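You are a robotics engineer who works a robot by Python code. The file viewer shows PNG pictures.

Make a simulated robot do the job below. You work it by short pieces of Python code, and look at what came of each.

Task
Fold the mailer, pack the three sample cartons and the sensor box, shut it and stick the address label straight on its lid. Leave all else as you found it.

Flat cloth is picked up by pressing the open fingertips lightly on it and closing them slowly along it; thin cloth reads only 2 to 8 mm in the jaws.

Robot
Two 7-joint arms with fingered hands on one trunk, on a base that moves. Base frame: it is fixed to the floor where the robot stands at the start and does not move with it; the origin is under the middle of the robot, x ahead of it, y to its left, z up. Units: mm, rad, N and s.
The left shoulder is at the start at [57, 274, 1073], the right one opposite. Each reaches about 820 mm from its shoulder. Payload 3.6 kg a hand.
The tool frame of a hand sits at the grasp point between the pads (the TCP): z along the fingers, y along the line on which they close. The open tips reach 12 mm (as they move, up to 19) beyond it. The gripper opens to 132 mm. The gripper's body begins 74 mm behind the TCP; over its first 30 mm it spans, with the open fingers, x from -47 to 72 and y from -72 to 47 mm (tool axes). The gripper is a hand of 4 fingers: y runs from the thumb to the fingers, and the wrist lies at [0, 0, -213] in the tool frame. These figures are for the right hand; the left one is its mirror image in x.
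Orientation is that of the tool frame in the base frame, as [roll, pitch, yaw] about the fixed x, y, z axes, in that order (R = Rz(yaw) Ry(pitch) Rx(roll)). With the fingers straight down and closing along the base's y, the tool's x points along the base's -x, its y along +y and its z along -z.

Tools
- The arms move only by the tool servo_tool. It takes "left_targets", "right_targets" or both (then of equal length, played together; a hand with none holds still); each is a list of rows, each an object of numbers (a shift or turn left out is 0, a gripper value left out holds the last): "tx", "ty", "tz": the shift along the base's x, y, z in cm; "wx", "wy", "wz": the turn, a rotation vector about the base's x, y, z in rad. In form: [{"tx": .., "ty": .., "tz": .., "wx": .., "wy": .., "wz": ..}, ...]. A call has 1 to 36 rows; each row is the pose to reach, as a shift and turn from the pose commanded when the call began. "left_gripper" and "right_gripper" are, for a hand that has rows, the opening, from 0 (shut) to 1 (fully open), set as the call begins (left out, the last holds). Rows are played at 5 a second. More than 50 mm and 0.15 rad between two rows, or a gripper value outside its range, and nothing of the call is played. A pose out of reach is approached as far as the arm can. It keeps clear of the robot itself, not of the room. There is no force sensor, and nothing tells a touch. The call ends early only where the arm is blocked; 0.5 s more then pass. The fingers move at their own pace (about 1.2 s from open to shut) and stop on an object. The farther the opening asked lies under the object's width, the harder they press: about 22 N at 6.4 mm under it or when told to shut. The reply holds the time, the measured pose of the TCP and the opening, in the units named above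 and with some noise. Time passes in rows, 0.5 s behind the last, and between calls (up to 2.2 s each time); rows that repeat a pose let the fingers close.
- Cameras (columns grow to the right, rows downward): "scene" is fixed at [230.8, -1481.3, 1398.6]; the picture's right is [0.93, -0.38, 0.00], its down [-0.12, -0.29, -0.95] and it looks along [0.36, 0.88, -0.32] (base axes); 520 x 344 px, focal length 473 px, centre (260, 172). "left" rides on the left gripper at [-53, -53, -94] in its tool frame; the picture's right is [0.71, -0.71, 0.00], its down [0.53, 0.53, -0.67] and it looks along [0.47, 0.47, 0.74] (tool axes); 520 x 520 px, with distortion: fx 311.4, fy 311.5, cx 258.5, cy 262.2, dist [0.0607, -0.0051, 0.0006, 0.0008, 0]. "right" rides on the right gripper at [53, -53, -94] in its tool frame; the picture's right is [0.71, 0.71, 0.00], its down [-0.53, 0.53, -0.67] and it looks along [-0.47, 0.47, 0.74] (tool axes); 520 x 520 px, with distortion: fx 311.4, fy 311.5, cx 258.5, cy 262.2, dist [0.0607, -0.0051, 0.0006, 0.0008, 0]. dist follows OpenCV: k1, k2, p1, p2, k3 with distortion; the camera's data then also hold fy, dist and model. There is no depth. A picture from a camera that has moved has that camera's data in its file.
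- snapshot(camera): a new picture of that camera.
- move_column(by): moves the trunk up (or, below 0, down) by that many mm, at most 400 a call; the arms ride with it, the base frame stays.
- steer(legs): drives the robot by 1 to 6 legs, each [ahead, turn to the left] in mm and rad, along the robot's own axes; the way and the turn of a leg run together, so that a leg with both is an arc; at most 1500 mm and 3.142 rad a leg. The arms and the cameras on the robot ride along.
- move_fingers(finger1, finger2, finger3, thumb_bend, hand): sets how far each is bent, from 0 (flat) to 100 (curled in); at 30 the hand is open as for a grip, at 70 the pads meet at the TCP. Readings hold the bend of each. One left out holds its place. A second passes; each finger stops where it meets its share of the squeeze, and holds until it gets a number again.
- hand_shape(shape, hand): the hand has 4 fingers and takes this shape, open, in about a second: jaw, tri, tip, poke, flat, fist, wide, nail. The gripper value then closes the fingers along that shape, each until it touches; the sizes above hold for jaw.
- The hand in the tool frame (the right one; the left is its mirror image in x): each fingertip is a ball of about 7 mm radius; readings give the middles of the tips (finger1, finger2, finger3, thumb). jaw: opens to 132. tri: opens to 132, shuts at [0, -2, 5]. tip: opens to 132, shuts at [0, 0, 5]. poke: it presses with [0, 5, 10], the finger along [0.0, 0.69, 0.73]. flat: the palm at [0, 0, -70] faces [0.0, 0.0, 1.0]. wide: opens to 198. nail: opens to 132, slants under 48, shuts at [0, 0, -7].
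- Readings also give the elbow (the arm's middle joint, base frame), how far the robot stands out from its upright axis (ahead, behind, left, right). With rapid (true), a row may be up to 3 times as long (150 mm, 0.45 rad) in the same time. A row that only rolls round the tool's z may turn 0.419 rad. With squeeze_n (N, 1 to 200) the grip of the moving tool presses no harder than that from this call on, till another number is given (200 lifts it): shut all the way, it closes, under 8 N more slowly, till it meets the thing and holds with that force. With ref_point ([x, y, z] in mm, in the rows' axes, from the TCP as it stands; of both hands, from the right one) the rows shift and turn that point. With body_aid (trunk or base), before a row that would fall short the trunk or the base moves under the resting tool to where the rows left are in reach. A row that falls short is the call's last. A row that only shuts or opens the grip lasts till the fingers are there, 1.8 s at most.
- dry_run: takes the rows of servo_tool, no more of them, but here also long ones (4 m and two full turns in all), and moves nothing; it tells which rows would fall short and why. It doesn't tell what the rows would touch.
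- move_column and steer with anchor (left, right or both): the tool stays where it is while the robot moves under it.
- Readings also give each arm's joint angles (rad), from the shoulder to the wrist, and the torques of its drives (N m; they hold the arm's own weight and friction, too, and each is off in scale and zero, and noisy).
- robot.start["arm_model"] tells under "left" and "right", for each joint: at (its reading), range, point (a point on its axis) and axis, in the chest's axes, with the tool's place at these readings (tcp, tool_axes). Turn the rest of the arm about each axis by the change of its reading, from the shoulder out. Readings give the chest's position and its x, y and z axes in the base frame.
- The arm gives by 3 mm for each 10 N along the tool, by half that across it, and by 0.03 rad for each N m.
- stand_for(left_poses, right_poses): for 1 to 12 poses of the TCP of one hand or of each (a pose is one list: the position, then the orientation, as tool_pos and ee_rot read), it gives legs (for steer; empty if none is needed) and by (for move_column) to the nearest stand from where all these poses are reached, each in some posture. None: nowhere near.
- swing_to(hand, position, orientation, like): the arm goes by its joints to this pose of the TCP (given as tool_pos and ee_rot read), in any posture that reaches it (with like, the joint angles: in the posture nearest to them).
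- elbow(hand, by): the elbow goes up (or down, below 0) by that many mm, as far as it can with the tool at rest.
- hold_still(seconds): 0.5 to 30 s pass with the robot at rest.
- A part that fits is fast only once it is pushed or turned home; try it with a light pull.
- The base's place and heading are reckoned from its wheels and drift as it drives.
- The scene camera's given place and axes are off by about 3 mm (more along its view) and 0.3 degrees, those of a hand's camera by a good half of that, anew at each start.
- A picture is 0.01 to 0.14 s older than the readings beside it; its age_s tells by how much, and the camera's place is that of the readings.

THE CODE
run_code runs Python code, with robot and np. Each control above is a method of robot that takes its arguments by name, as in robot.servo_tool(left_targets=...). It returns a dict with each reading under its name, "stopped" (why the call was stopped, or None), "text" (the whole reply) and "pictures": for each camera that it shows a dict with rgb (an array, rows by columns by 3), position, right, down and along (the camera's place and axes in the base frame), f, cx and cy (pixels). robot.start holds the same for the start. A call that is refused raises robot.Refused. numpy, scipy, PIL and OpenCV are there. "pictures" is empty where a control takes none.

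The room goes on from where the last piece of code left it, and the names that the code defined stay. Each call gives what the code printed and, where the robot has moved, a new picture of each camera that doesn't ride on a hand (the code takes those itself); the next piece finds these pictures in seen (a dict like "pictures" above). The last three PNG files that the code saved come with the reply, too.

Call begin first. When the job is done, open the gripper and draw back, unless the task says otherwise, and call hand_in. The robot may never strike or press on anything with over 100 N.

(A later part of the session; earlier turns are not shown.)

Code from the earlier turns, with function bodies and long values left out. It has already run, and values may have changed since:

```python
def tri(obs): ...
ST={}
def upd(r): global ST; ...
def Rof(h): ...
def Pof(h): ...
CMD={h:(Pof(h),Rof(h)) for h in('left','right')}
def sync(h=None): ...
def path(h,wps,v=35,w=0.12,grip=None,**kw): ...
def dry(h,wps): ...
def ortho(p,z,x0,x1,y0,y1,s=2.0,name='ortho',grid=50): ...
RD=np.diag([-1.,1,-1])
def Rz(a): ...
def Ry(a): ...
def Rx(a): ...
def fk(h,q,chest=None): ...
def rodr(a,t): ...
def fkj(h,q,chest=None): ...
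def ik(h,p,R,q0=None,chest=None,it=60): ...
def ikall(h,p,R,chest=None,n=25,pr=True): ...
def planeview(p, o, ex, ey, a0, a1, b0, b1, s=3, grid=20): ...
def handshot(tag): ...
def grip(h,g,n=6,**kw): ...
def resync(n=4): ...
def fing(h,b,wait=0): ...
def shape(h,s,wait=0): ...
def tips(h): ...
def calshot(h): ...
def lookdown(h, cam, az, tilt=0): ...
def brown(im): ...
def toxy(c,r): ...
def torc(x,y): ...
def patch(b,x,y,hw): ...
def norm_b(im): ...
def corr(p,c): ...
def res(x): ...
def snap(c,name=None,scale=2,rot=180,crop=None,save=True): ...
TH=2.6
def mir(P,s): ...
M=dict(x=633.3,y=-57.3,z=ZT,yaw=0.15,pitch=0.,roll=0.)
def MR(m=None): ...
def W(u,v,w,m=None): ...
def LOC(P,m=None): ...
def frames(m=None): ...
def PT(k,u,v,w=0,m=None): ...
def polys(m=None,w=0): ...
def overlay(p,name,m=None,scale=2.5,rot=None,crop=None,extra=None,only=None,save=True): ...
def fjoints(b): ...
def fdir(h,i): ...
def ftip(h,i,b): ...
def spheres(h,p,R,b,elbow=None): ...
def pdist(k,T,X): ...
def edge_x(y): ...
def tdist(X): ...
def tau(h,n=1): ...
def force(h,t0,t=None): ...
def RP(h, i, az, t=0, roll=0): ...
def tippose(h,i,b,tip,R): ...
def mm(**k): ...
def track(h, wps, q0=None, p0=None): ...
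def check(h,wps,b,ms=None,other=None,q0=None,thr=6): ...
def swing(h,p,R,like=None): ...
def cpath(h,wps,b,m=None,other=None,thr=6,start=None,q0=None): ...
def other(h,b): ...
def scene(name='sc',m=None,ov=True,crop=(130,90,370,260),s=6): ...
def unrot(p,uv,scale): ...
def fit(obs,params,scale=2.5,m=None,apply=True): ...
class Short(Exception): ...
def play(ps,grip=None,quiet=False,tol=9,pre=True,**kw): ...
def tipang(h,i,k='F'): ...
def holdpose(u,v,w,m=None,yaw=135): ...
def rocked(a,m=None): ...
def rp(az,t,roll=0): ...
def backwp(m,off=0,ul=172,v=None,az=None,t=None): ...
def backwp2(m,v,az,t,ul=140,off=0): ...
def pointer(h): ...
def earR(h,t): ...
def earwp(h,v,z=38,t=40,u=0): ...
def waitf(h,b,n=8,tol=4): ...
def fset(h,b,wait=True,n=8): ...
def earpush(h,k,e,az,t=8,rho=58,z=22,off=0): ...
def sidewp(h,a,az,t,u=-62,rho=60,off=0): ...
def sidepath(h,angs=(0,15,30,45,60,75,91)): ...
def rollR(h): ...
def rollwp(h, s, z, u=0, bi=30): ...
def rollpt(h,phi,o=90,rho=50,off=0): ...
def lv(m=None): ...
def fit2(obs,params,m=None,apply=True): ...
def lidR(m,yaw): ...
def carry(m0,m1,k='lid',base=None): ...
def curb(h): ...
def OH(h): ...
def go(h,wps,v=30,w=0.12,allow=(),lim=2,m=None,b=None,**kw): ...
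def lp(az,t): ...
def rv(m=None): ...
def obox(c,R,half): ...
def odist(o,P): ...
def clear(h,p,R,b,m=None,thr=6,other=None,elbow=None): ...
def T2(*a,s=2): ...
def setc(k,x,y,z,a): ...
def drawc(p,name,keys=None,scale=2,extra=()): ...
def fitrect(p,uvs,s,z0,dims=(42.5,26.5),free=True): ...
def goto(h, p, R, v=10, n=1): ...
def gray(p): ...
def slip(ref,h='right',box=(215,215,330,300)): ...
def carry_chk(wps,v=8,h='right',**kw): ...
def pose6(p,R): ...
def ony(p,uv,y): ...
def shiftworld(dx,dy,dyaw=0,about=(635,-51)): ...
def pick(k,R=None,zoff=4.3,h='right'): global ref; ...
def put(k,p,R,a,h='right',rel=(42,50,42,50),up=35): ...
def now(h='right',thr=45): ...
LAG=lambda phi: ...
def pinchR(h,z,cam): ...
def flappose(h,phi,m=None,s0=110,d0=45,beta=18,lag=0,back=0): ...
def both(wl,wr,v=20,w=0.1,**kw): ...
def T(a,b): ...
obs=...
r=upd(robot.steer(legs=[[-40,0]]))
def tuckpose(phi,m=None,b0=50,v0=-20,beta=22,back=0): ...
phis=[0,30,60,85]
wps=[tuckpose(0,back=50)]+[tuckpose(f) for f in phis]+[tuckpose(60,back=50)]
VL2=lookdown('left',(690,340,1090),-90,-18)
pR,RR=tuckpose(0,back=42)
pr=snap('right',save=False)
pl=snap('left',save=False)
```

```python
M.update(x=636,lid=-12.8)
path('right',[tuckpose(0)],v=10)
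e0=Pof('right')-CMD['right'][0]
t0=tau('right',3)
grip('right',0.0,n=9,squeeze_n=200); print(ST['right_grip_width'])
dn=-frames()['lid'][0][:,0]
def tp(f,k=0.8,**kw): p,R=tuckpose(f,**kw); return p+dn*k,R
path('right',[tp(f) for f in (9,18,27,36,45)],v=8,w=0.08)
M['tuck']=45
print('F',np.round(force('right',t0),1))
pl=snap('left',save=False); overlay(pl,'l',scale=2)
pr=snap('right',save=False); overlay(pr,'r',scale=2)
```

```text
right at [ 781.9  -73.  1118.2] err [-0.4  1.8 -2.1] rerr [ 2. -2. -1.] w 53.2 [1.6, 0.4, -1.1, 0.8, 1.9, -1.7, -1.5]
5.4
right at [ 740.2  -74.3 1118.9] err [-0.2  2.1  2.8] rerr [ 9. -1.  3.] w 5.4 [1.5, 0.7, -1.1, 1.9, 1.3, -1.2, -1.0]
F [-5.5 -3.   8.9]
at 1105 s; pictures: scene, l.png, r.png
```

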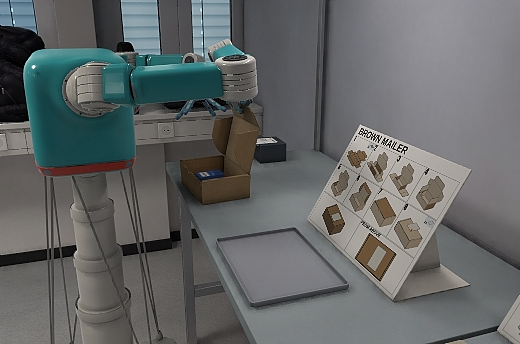

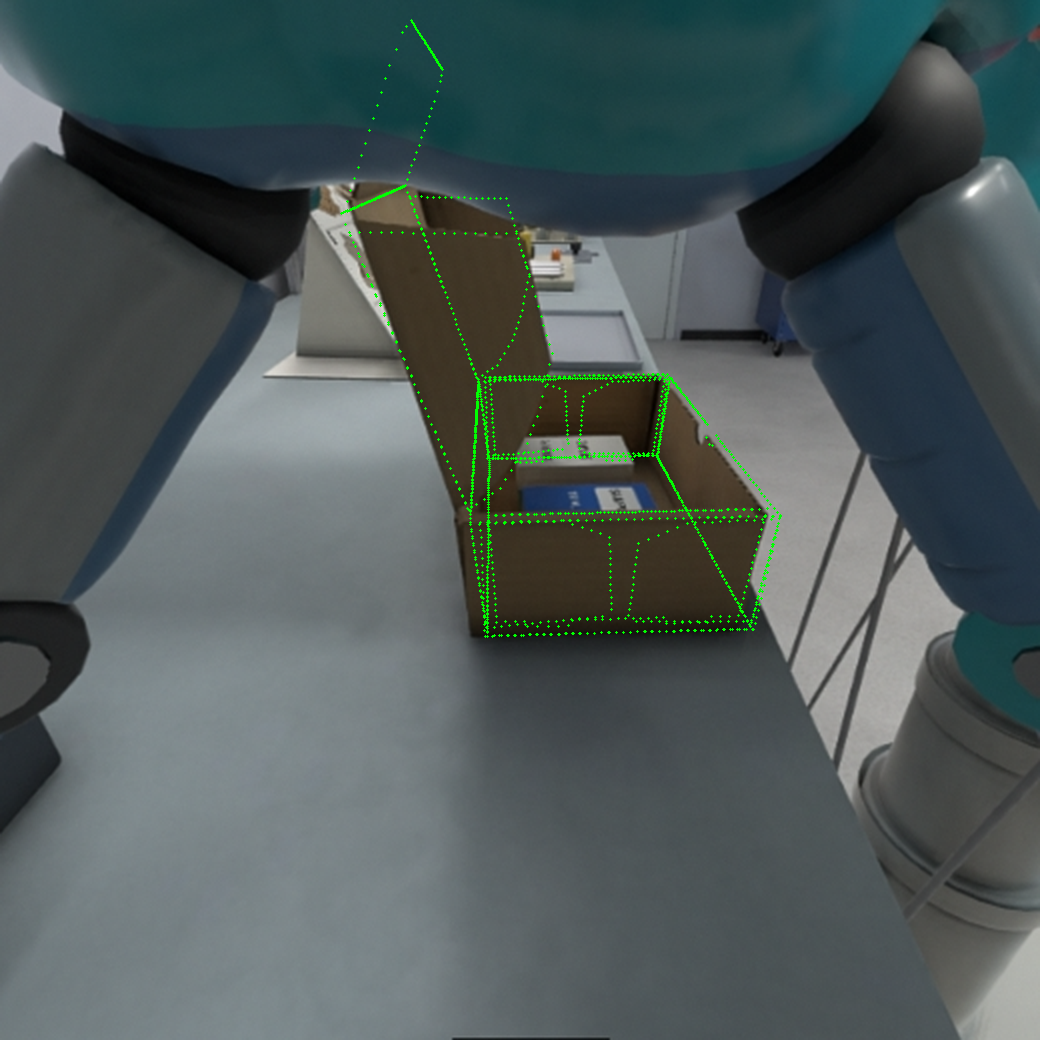

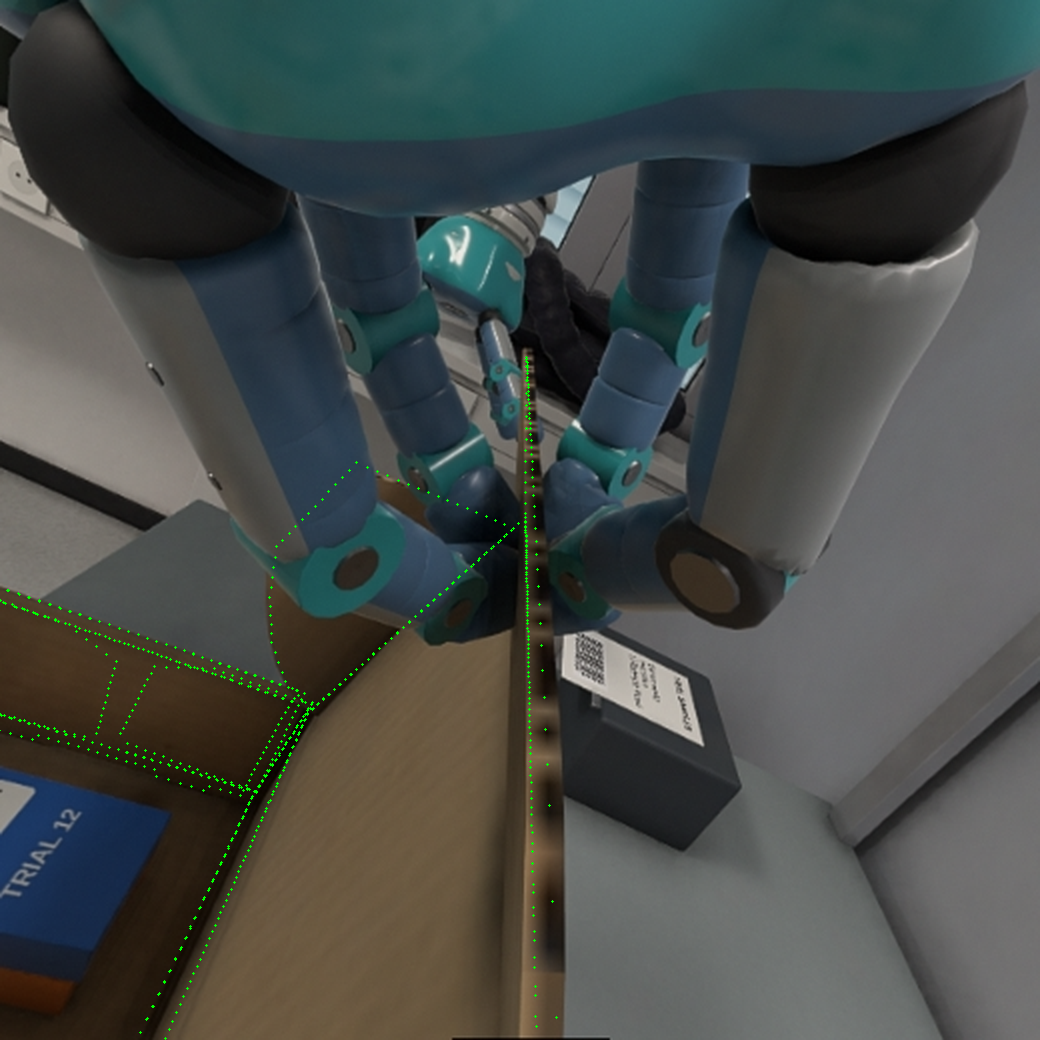

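```python
path('right',[tp(f,0) for f in (54,63,72,80,88)],v=8,w=0.08)
pl=snap('left',save=False); overlay(pl,'l0',mm(tuck=88),scale=1.5)
upd(robot.hold_still(seconds=3.0))
path('right',[tp(f,0) for f in (79,70,61)],v=8,w=0.1)
grip('right',0.4,n=7)
M['tuck']=61
upd(robot.hold_still(seconds=1.0))
pr=snap('right',save=False); overlay(pr,'r',scale=2)
pl=snap('left',save=False); overlay(pl,'l',scale=2)
```

```text
right at [ 711.4  -75.5 1088.8] err [-2.9  1.9  2. ] rerr [ 7. -0.  6.] w 5.9 [1.3, 0.7, -1.4, 2.3, 0.0, -1.4, -0.6]
right at [ 728.7  -76.7 1107.7] err [ 0.5  0.1 -0.4] rerr [ 4. -7. -2.] w 5.1 [1.4, 0.8, -1.2, 2.1, 0.8, -1.2, -0.8]
at 1117 s; pictures: scene, l0.png, r.png, l.png
```

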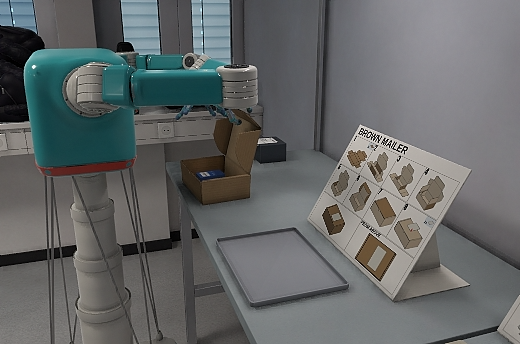

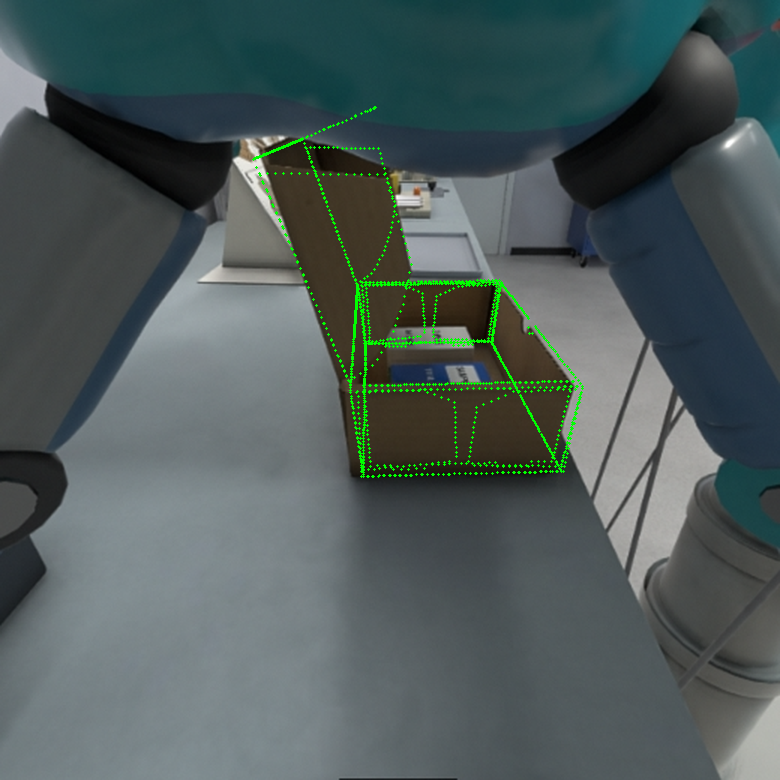

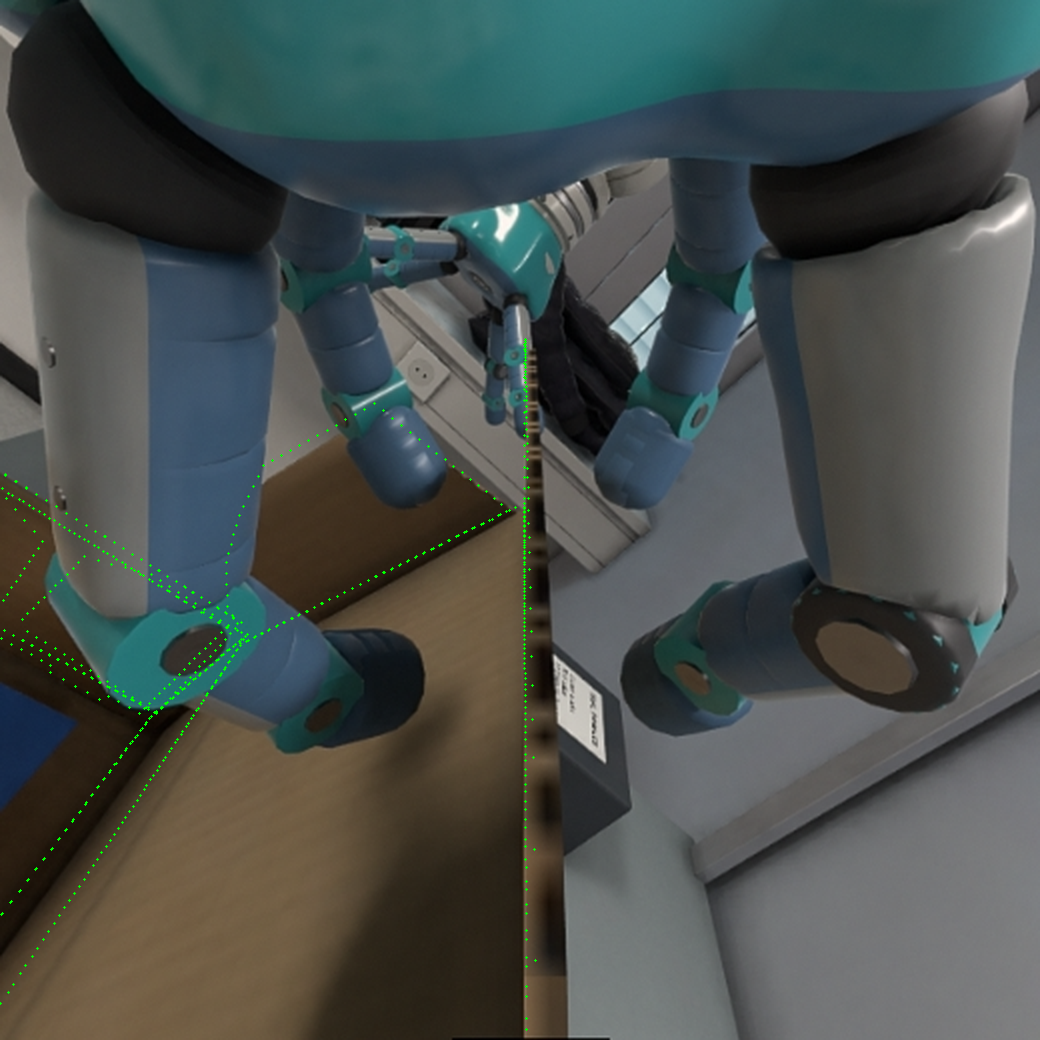

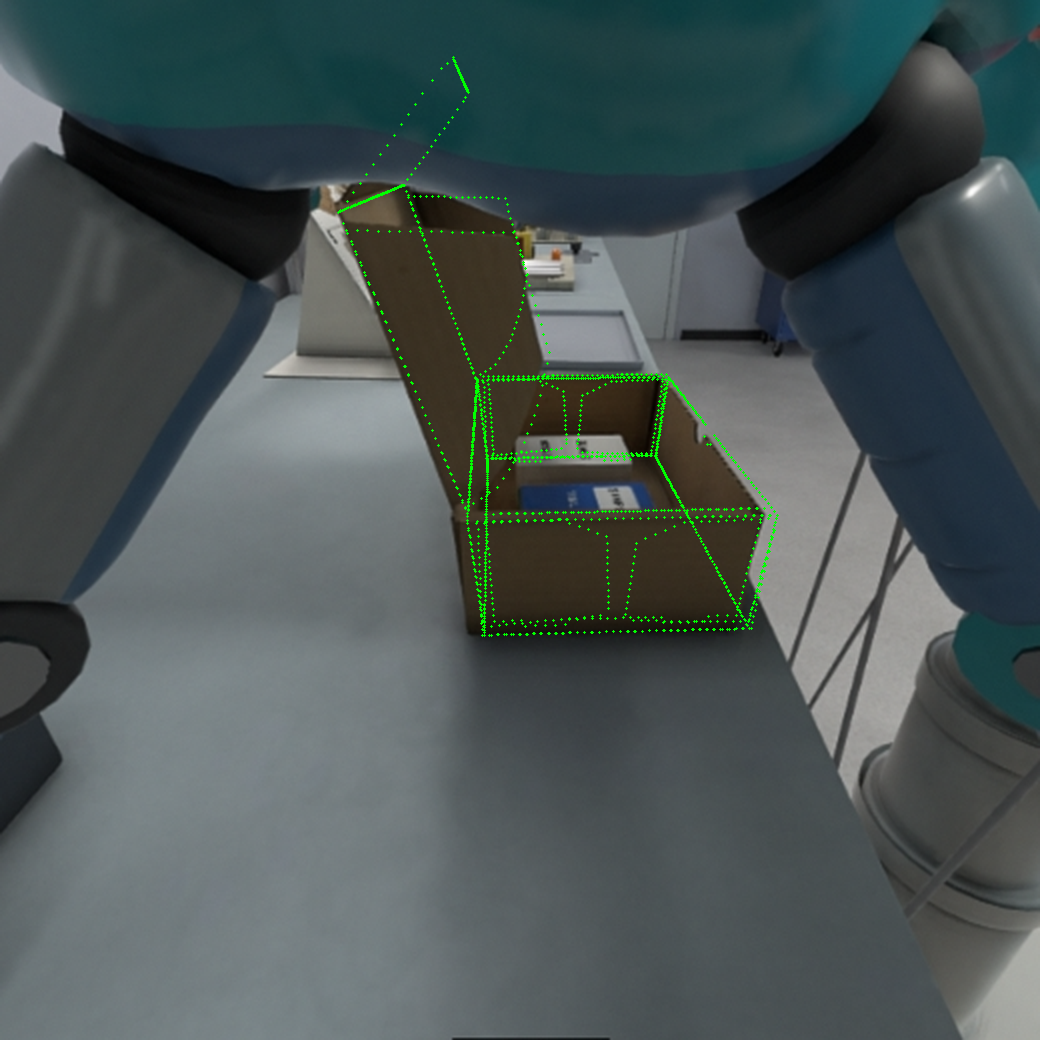

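```python
path('right',[tuckpose(61,back=50)],v=12)
M.update(x=642,lid=-11,tuck=57)
VR2=lookdown('right',(670,-420,1150),90,-12)
go('right',[((660,-200,1160),Rz(45)@RD),VR2],v=30)
shape('right','wide',0.5)
VL3=lookdown('left',(690,340,1150),-90,-18)
go('left',[VL3],v=30)
pr=snap('right',save=False); overlay(pr,'r',scale=2.5)
pl=snap('left',save=False); overlay(pl,'l',scale=2.5)
```

```text
right at [ 695.4  -96.  1142.2] err [-1.9  0.8  0.3] rerr [-1. -4.  1.] w 53.0 [1.5, 0.8, -1.2, 2.3, 0.9, -1.3, -0.7]
clear: {} ik err [0, 0]
right at [ 666.5 -325.6 1072. ] err [-1.2  0.5 -0.6] rerr [-2. -1. -0.] w 53.0 [1.2, 1.3, -1.1, 2.0, 1.8, -1.4, -1.4]
clear: {} ik err [0]
left at [ 688.9  240.5 1085.4] err [0.5 0.7 0.4] rerr [-1. -1. -1.] w 195.7 [1.0, 1.3, -0.8, 1.9, 1.8, -1.5, -1.6]
at 1124 s; pictures: scene, r.png, l.png
```

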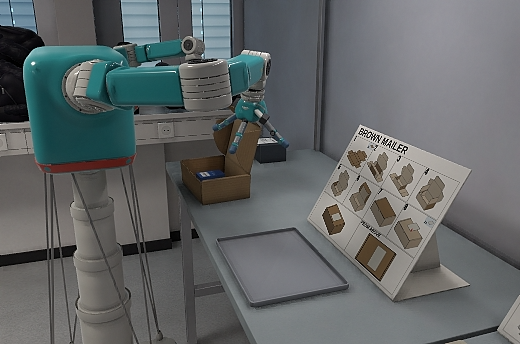

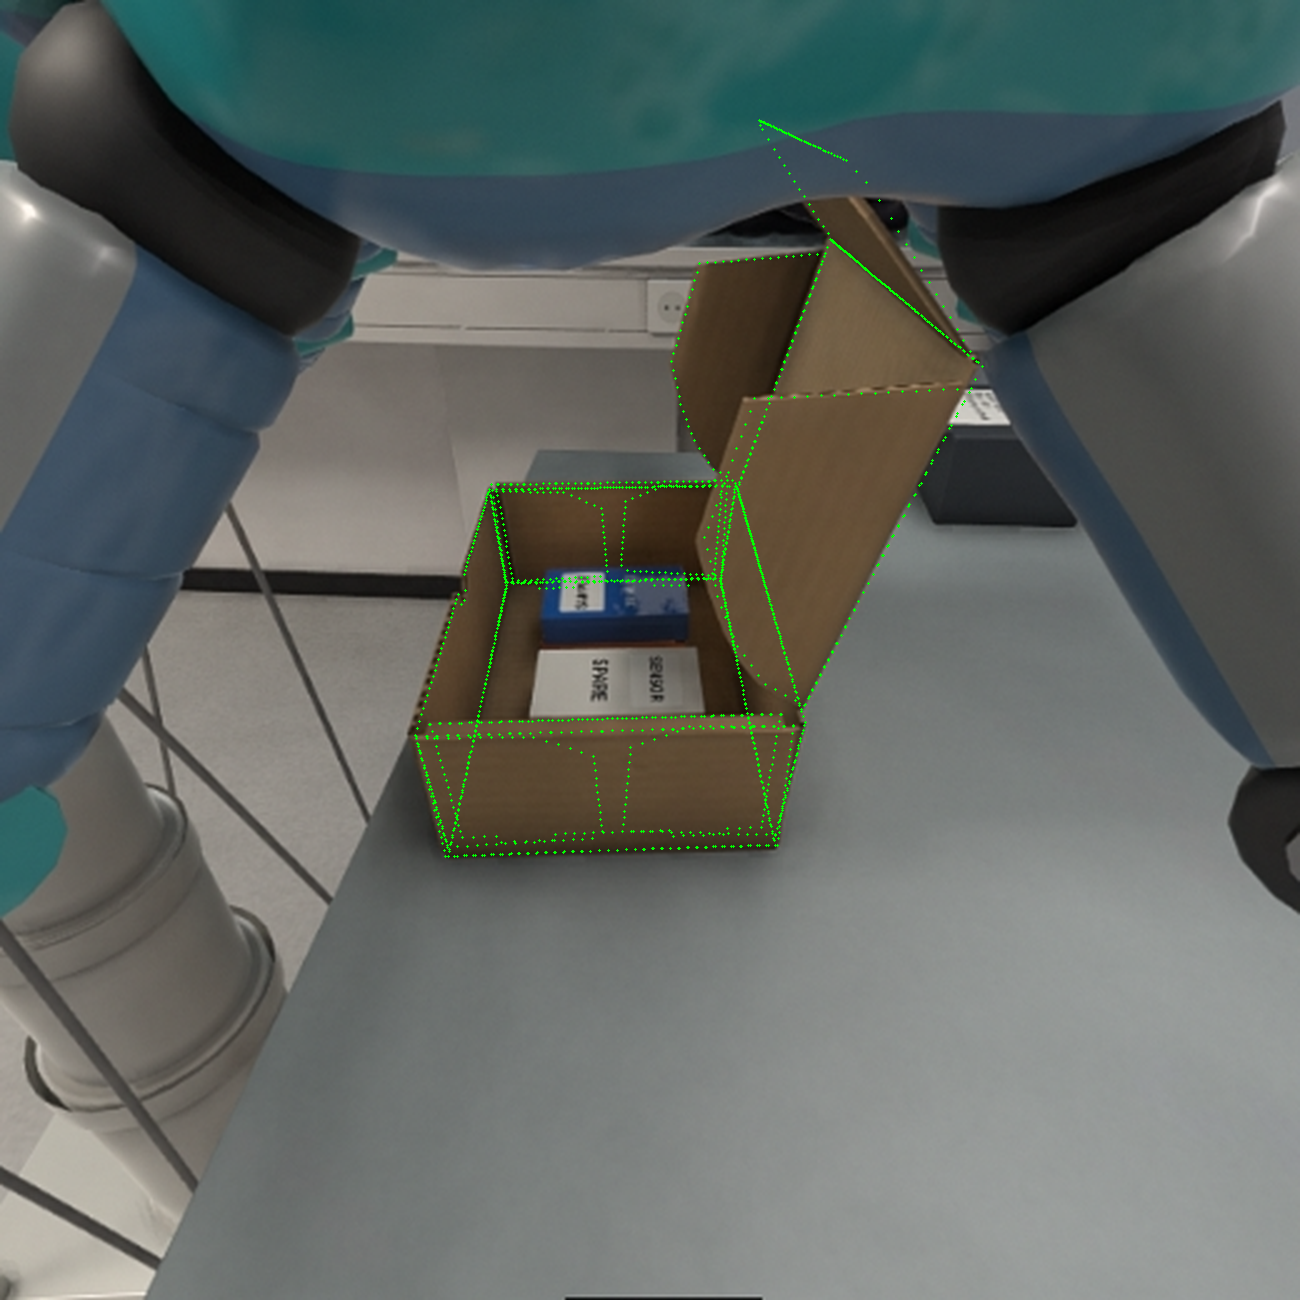

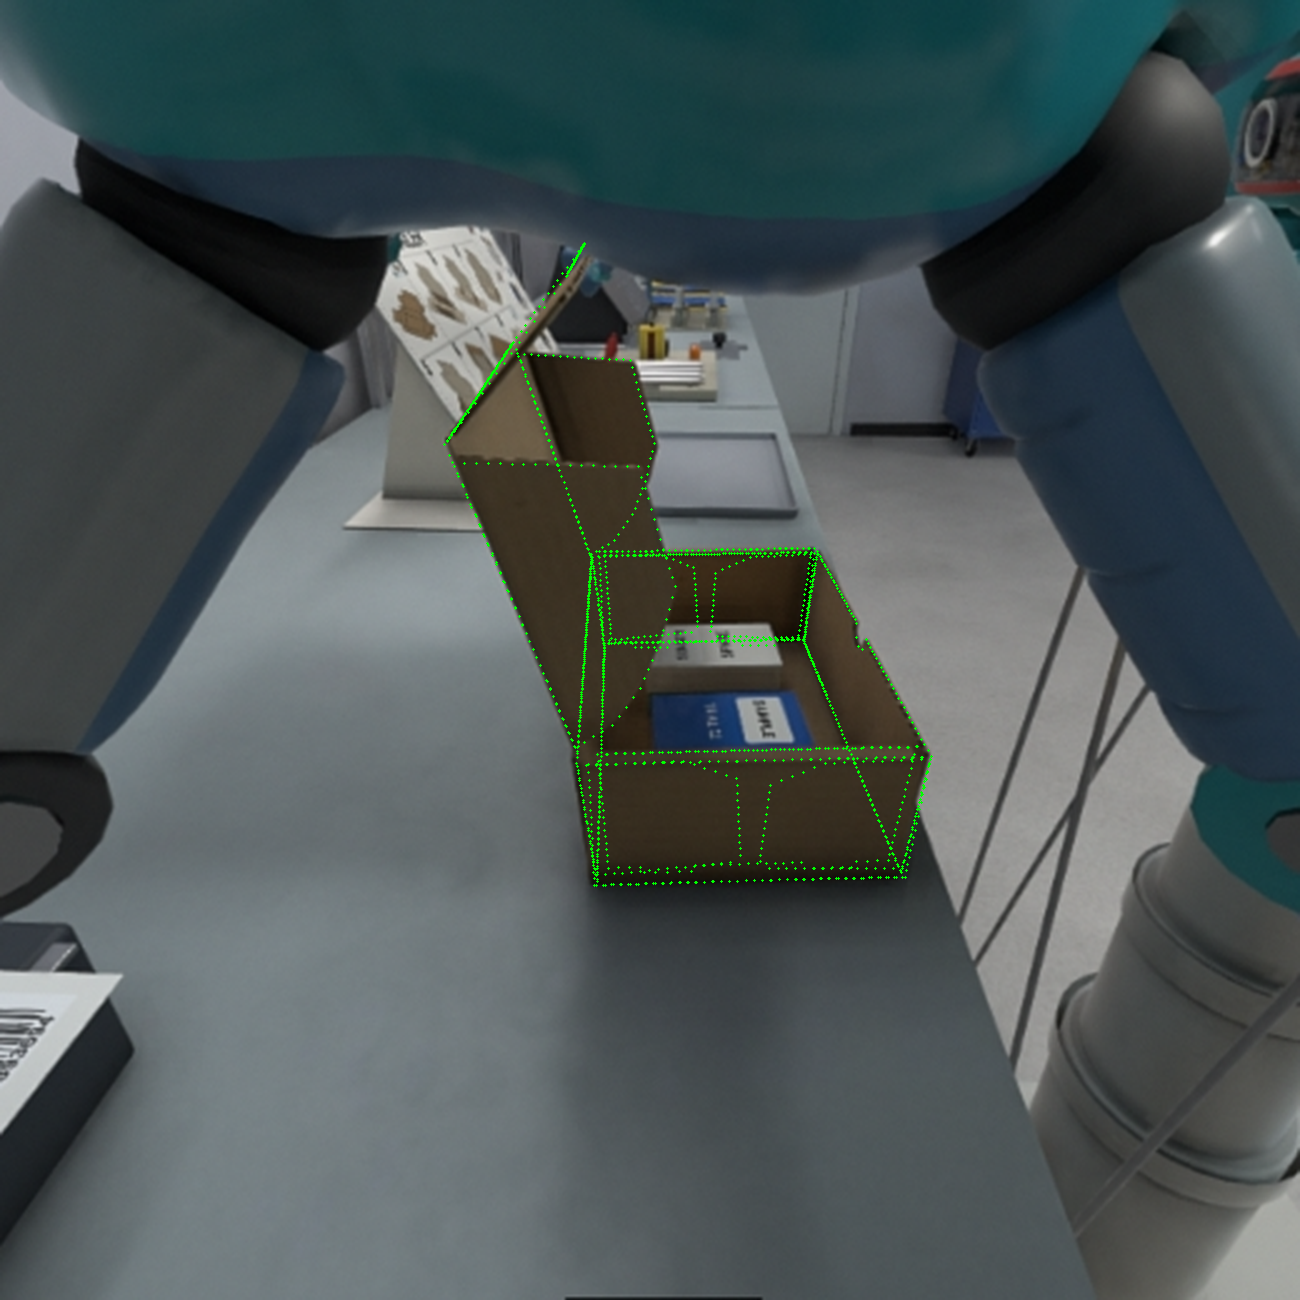

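```python
M.update(x=641.6,y=-58.5,yaw=2.0,lid=-10.5,tuck=59)
def ms(th,phi,m=None): 
    m=dict(m or M); m.update(lid=180-m['B']-th,tuck=phi); return m
BV=44
def vR(tau,m=None): return MR(m)@Ry(-tau)@Rz(45)@RD
def tipsAB(R,bv=BV):
    return (R@ftip('right',2,bv)+R@ftip('right',3,bv))/2,(R@ftip('right',0,bv)+R@ftip('right',1,bv))/2
RBALL=6.5
def vdie(th,phi,tau,bmax=56,v0=0,m=None,only=None,a0=45):
    m=ms(th,phi,m); R=vR(tau,m); oA,oB=tipsAB(R)
    A=lambda a: PT('lid',301-a,v0,-TH-RBALL,m); B=lambda b: PT('tuck',301+b,v0,-TH-RBALL,m)
    if only=='A': return A(a0)-oA,R,(a0,None)
    Mx=np.c_[A(1)-A(0),-(B(1)-B(0))]; a,b=np.linalg.lstsq(Mx,(oA-oB)-(A(0)-B(0)),rcond=None)[0]
    if b>bmax or only=='B': a,b=None,bmax
    return B(b)-oB,R,(None if a is None else round(a),round(b))
S1=[(105.5,59,-10),(99,65,-15),(92,71,-20),(84,77,-20),(76,82,-17),(68,85,-10),(60,87,-3)]
S2=[(52,89,4),(45,91,10),(39,94,15)]
S3=[(34,101,19),(30,106,22),(25.5,107,25),(21,106,28)]
S4=[(18,101,22),(15,99,15.5),(11.5,97,9),(8,95,3),(4.5,93,0),(1.5,91,-1)]
wps=[];mS=[]
for th,phi,t in S1+S2+S3:
    p_,R_,ab=vdie(th,phi,t); wps.append((p_,R_)); mS.append(ms(th,phi)); print(th,phi,t,ab,'tuck tip',np.round(LOC(PT('tuck',371.7,0,-TH,mS[-1])),1))
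for th,phi,t in S4:
    p_,R_,ab=vdie(th,phi,t,only='A',a0=44); wps.append((p_,R_)); mS.append(ms(th,phi)); print(th,phi,t,'tuck tip',np.round(LOC(PT('tuck',371.7,0,-TH,mS[-1])),1))
print('front wall top inner',np.round(LOC(PT('F',-150.7,50,0)),1))
check('right',wps,[BV]*4,mS,thr=6)
print([int(p[0]-213*R[0,2]) for p,R in wps])
def backstop(gap=0.5,tilt=20,w=42,v0=10,m=None):
    Rb=frames(m)['B'][0]; n=-Rb[:,2]; up=Rb[:,0]; lf=Rb[:,1]
    z=-(np.cos(np.radians(tilt))*up+np.sin(np.radians(tilt))*lf); R=pinchR('left',z,lf)
    o=[R@ftip('left',i,22) for i in range(4)]; fr=sorted(range(4),key=lambda i:o[i]@n)[:2]
    return PT('B',76.7+w,v0,-TH-7-gap,m)-(o[fr[0]]+o[fr[1]])/2,R,fr
p_,R_,fr=backstop(); bL=[22 if i in fr else 55 for i in range(4)]; print(bL)
for k in (6,9):
    check('left',[(p_+[15,90,70],R_),(p_+[15,0,20],R_),(p_,R_)],bL,[mS[k]]*3,spheres('right',*wps[k],[BV]*4),thr=10)
```

```text
105.5 59 -10 (None, 56) tuck tip [ 75.4  -0.  269.5]
99 65 -15 (None, 56) tuck tip [ 48.7  -0.  261.5]
92 71 -20 (None, 56) tuck tip [ 22.9  -0.  249.2]
84 77 -20 (None, 56) tuck tip [ -2.4  -0.  231.8]
76 82 -17 (21, 55) tuck tip [-23.3  -0.  212.2]
68 85 -10 (25, 53) tuck tip [-40.7  -0.  192.4]
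60 87 -3 (28, 52) tuck tip [-55.   -0.  171.8]
52 89 4 (31, 51) tuck tip [-65.9   0.  149.6]
45 91 10 (34, 50) tuck tip [-72.4  -0.  129. ]
39 94 15 (37, 49) tuck tip [-74.4  -0.  110.2]
34 101 19 (44, 48) tuck tip [-69.4  -0.   92.3]
30 106 22 (49, 48) tuck tip [-64.4  -0.   79.8]
25.5 107 25 (51, 47) tuck tip [-63.3  -0.   68. ]
21 106 28 (52, 45) tuck tip [-63.6  -0.   56.6]
18 101 22 tuck tip [-68.7  -0.   49.5]
15 99 15.5 tuck tip [-69.7   0.   41.9]
11.5 97 9 tuck tip [-69.9  -0.   32.8]
8 95 3 tuck tip [-69.6  -0.   23.7]
4.5 93 0 tuck tip [-68.8  -0.   14.5]
1.5 91 -1 tuck tip [-67.9  -0.    6.6]
front wall top inner [-78.   50.   72.7]
0 [ 767.6  -54.1 1114.8] e0 [1.8, 0.2, -1.4, 0.8, 1.9, -1.7, -1.5] ['tuck/f0.3 -1']
1 [ 741.6  -55.  1107. ] e0 [1.8, 0.2, -1.4, 0.8, 2.0, -1.7, -1.4] ['tuck/f0.3 -1']
2 [ 715.6  -55.9 1095.3] e0 [1.7, 0.3, -1.4, 0.9, 2.0, -1.8, -1.4] ['tuck/f0.3 -1']
3 [ 689.6  -56.8 1081.8] e0 [1.7, 0.3, -1.4, 1.1, 2.1, -1.7, -1.3] ['lid/f2.3 2', 'tuck/f1.3 -1']
4 [ 668.9  -57.5 1067.5] e0 [1.7, 0.4, -1.4, 1.3, 2.0, -1.6, -1.2] ['lid/f2.3 -1', 'tuck/f0.3 -1']
5 [ 651.5  -58.2 1055.2] e0 [1.7, 0.4, -1.5, 1.5, 1.9, -1.4, -1.0] ['lid/f3.3 -1', 'tuck/f0.3 -1']
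6 [ 635.8  -58.7 1041.8] e0 [1.7, 0.5, -1.5, 1.7, 1.8, -1.3, -0.9] ['lid/f2.3 -1', 'tuck/f0.3 -1']
7 [ 622.4  -59.2 1026.7] e0 [1.8, 0.5, -1.6, 1.8, 1.7, -1.3, -0.7] ['lid/f3.3 -1', 'tuck/f1.3 -1']
8 [ 612.9  -59.5 1012.1] e0 [1.8, 0.5, -1.6, 1.9, 1.5, -1.2, -0.5] ['lid/f2.3 -1', 'tuck/f1.3 -1']
9 [607.2 -59.7 998.3] e0 [1.8, 0.4, -1.7, 2.0, 1.4, -1.2, -0.4] ['lid/f2.3 -1', 'tuck/f0.3 -1']
10 [607.  -59.7 984.5] e0 [1.8, 0.4, -1.7, 2.0, 1.3, -1.2, -0.3] ['lid/f2.3 -1', 'tuck/f0.3 -1']
11 [607.5 -59.7 974.2] e0 [1.8, 0.4, -1.7, 2.1, 1.2, -1.2, -0.2] ['lid/f3.3 -1', 'tuck/f0.3 -1']
12 [605.5 -59.8 964.9] e0 [1.8, 0.3, -1.8, 2.1, 1.1, -1.3, -0.2] ['lid/f2.3 -1', 'tuck/f0.3 -1']
13 [602.7 -59.9 956.2] e0 [1.8, 0.3, -1.8, 2.1, 1.0, -1.3, -0.1] ['lid/f2.3 -1', 'tuck/f1.3 -1']
14 [592.3 -60.2 957.4] e0 [1.8, 0.3, -1.8, 2.1, 1.1, -1.3, -0.2] ['lid/f3.3 -1']
15 [589.6 -60.3 956.3] e0 [1.7, 0.4, -1.7, 2.0, 1.3, -1.2, -0.3] ['lid/f2.3 -1']
16 [587.4 -60.4 954.2] e0 [1.7, 0.4, -1.7, 2.0, 1.4, -1.2, -0.4] ['lid/f2.3 -1']
17 [586.  -60.4 951.7] e0 [1.7, 0.4, -1.7, 1.9, 1.5, -1.2, -0.5] ['lid/f2.3 -1']
18 [585.  -60.5 947.2] e0 [1.6, 0.4, -1.7, 1.9, 1.5, -1.2, -0.6] ['lid/f2.3 -1']
19 [584.4 -60.5 942.3] e0 [1.6, 0.4, -1.7, 1.9, 1.6, -1.2, -0.6] ['lid/f2.3 -1']
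[804, 796, 788, 762, 731, 688, 646, 607, 575, 552, 537, 527, 515, 502, 512, 532, 554, 574, 585, 588]
[22, 22, 55, 55]
0 [802.4  46.8 958.2] e0 [1.2, 0.6, -1.1, 1.2, 1.6, -1.3, -1.6] []
1 [802.4 -43.2 908.2] e0 [1.3, 0.3, -1.2, 0.9, 1.6, -1.2, -1.6] []
2 [787.4 -43.2 888.2] e0 [1.2, 0.3, -1.2, 0.9, 1.6, -1.2, -1.5] ['B/f0.3 0', 'lid/f1.2 3']
0 [802.4  46.8 958.2] e0 [1.2, 0.6, -1.1, 1.2, 1.6, -1.3, -1.6] []
1 [802.4 -43.2 908.2] e0 [1.3, 0.3, -1.2, 0.9, 1.6, -1.2, -1.6] []
2 [787.4 -43.2 888.2] e0 [1.2, 0.3, -1.2, 0.9, 1.6, -1.2, -1.5] ['B/f0.3 0', 'lid/f1.2 4']
at 1124 s; pictures: none, as the robot has not moved
```

```python
shape('right','jaw',0.5); fset('right',[BV]*4); print(ST['right_fingertips'])
p0,R0,_=vdie(*S1[0])
go('right',[((690,-230,1170),vR(-5)),(p0+[5,-40,45],R0),(p0+[5,0,25],R0),(p0+[3,0,4],R0)],v=30)
path('right',[vdie(*s)[:2] for s in S1[:5]],v=9,w=0.06)
M.update(ms(76,82))
pl=snap('left',save=False); overlay(pl,'l',scale=2.5)
pr=snap('right',save=False); overlay(pr,'r',scale=2)
```

```text
right bend [41.0, 42.0, 41.0, 43.0]
[[54.2, 0.6, 5.9], [-0.1, 53.4, 5.5], [-54.7, -0.4, 4.9], [0.3, -49.1, 5.3]]
clear: {(3, 'tuck/f0.3'): 2.0} ik err [0, 0, 0, 0]
right at [ 769.9  -52.7 1118.7] err [-0.7  1.4 -0.1] rerr [-0. -2.  3.] w 55.6 [1.8, 0.2, -1.3, 0.7, 1.8, -1.8, -1.5]
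right at [ 668.   -56.9 1066.8] err [-0.9  0.6 -0.7] rerr [ 5.  1. -1.] w 57.4 [1.6, 0.4, -1.3, 1.3, 1.9, -1.7, -1.1]
at 1136 s; pictures: scene, l.png, r.png
```

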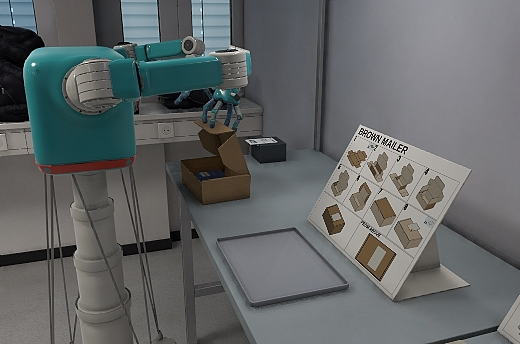

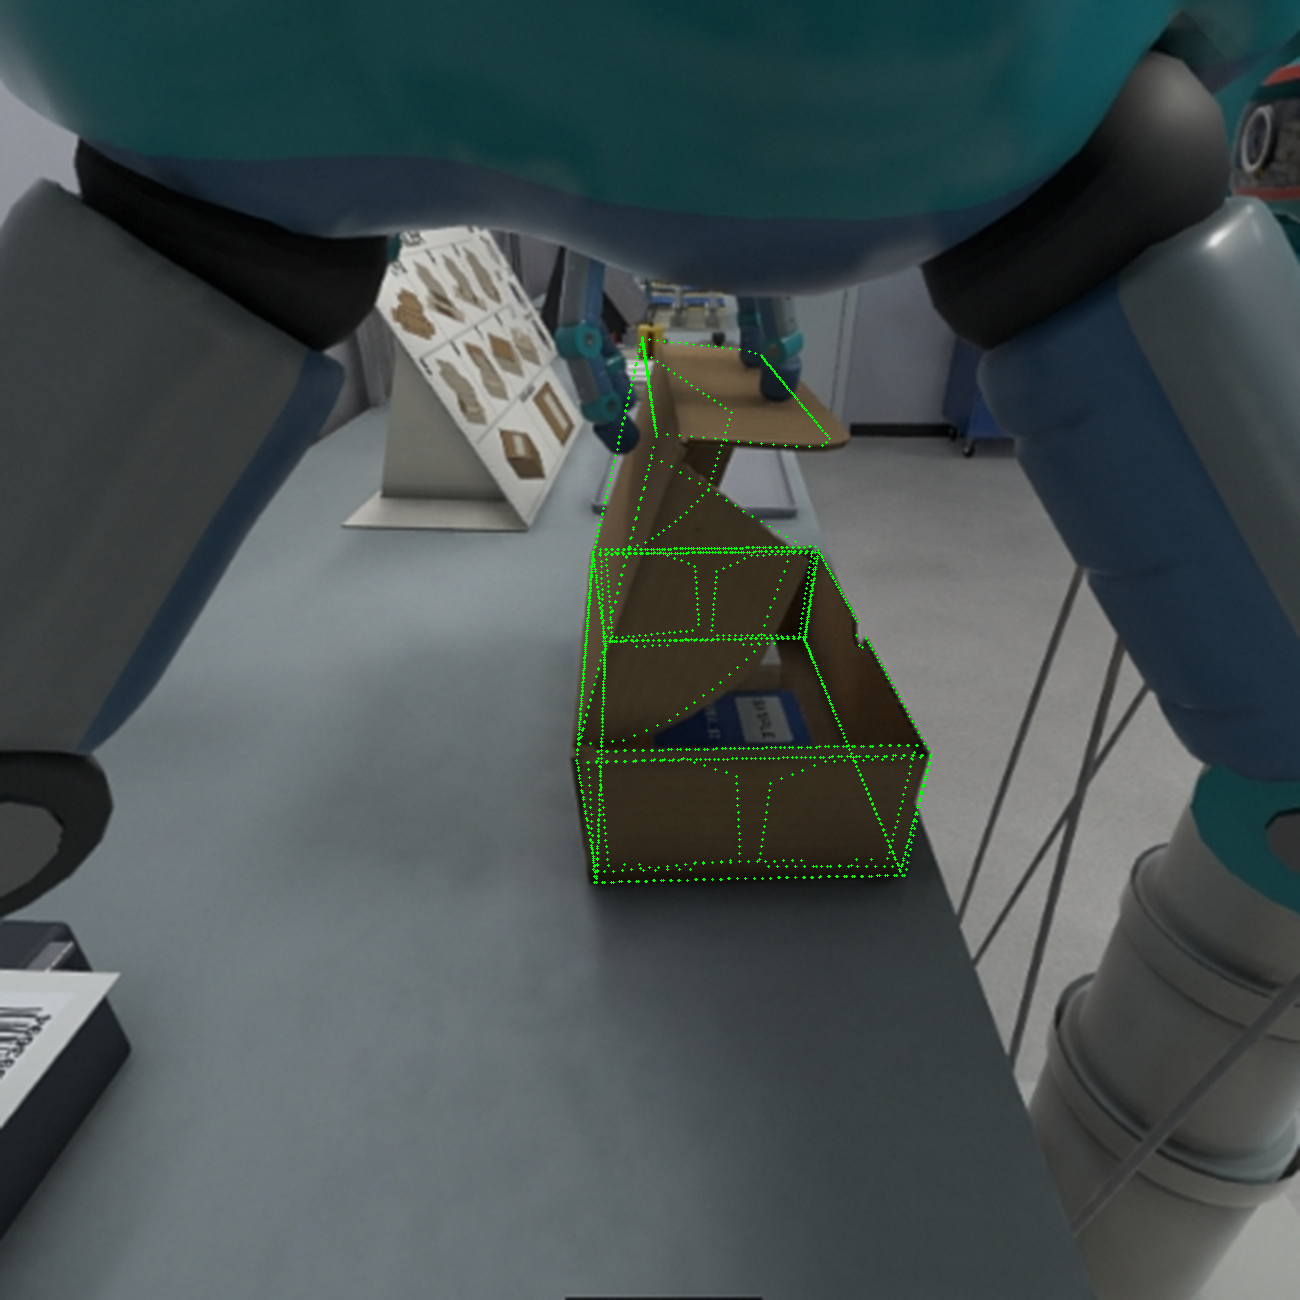

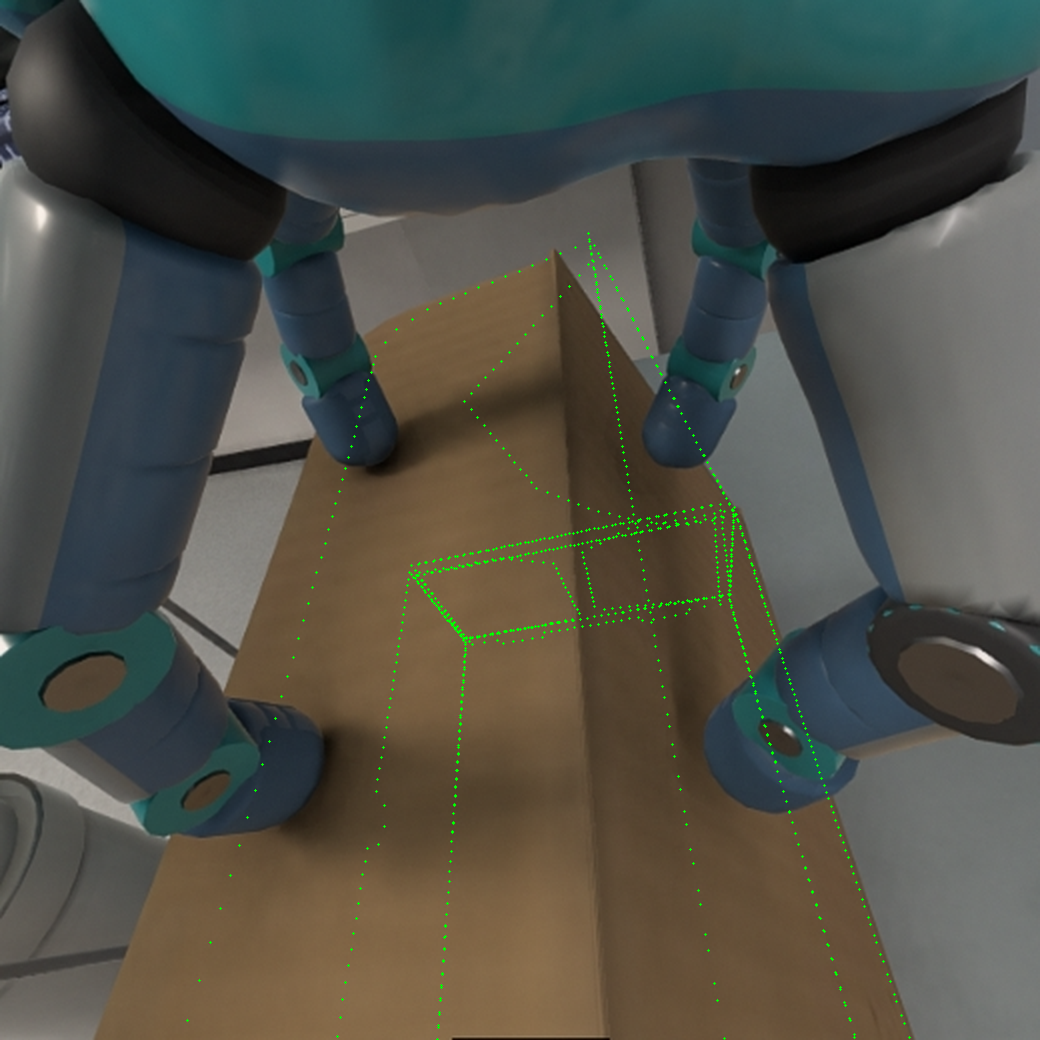

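```python
m=fit([(pl,'lid',301,110.3,(686,439)),(pl,'lid',301,-110.3,(655,340)),(pl,'tuck',371.7,89,(848,436)),(pl,'dL',272,175.8,(812,548))],['lid','tuck'],2.5)
print('theta',180-M['B']-M['lid'])
def tipsw(h): return [Pof(h)+Rof(h)@np.array(t) for t in ST[h+'_fingertips']]
def inpanel(k,X,m=None): R,t=frames(m)[k]; return R.T@(X-t)
def contacts():
    t=tipsw('right'); print('B (b,v,off)',[np.round(inpanel('tuck',x)-[301,0,-TH],1) for x in t[:2]],'A (a,v,off)',[np.round((inpanel('lid',x)-[301,0,-TH])*[-1,1,1],1) for x in t[2:]])
contacts()
BV=42.3
def tipsAB(R,bv=None):
    t=[R@np.array(x) for x in TIP0]; return (t[2]+t[3])/2,(t[0]+t[1])/2
TIP0=ST['right_fingertips']; print(TIP0)
S=[(68,79,-11),(63,82,-6),(59,84,-2),(55,85,1)]
wp=[vdie(*s,bmax=48) for s in S]; print([w[2] for w in wp])
path('right',[w[:2] for w in wp],v=6,w=0.05)
M.update(ms(55,85))
pl=snap('left',save=False); overlay(pl,'l',scale=2.5)
pr=snap('right',save=False); overlay(pr,'r',scale=2)
scene('sc',crop=(160,100,290,220),s=8)
```

```text
{'lid': 22.3, 'tuck': 75.4} res [ 1.9 -1.8 -0.9 -0.6 -1.  -0.2  2.4 -1.7]
theta 72.72752517079562
B (b,v,off) [array([ 48.5, -36. ,  -5.4]), array([47.2, 36.4, -4.9])] A (a,v,off) [array([ 22.4,  36.5, -12.6]), array([ 22.8, -35.2, -12.3])]
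[[51.8, -0.1, 4.3], [-0.4, 50.1, 4.7], [-50.4, 0.2, 5.3], [0.4, -50.4, 5.5]]
[(None, 48), (None, 48), (None, 48), (None, 48)]
right at [ 626.4  -57.7 1035.9] err [-3.1  0.7 -0.4] rerr [-3.  2.  2.] w 54.5 [1.6, 0.5, -1.4, 1.8, 1.6, -1.5, -0.8]
at 1138 s; pictures: scene, l.png, r.png, sc.png
```

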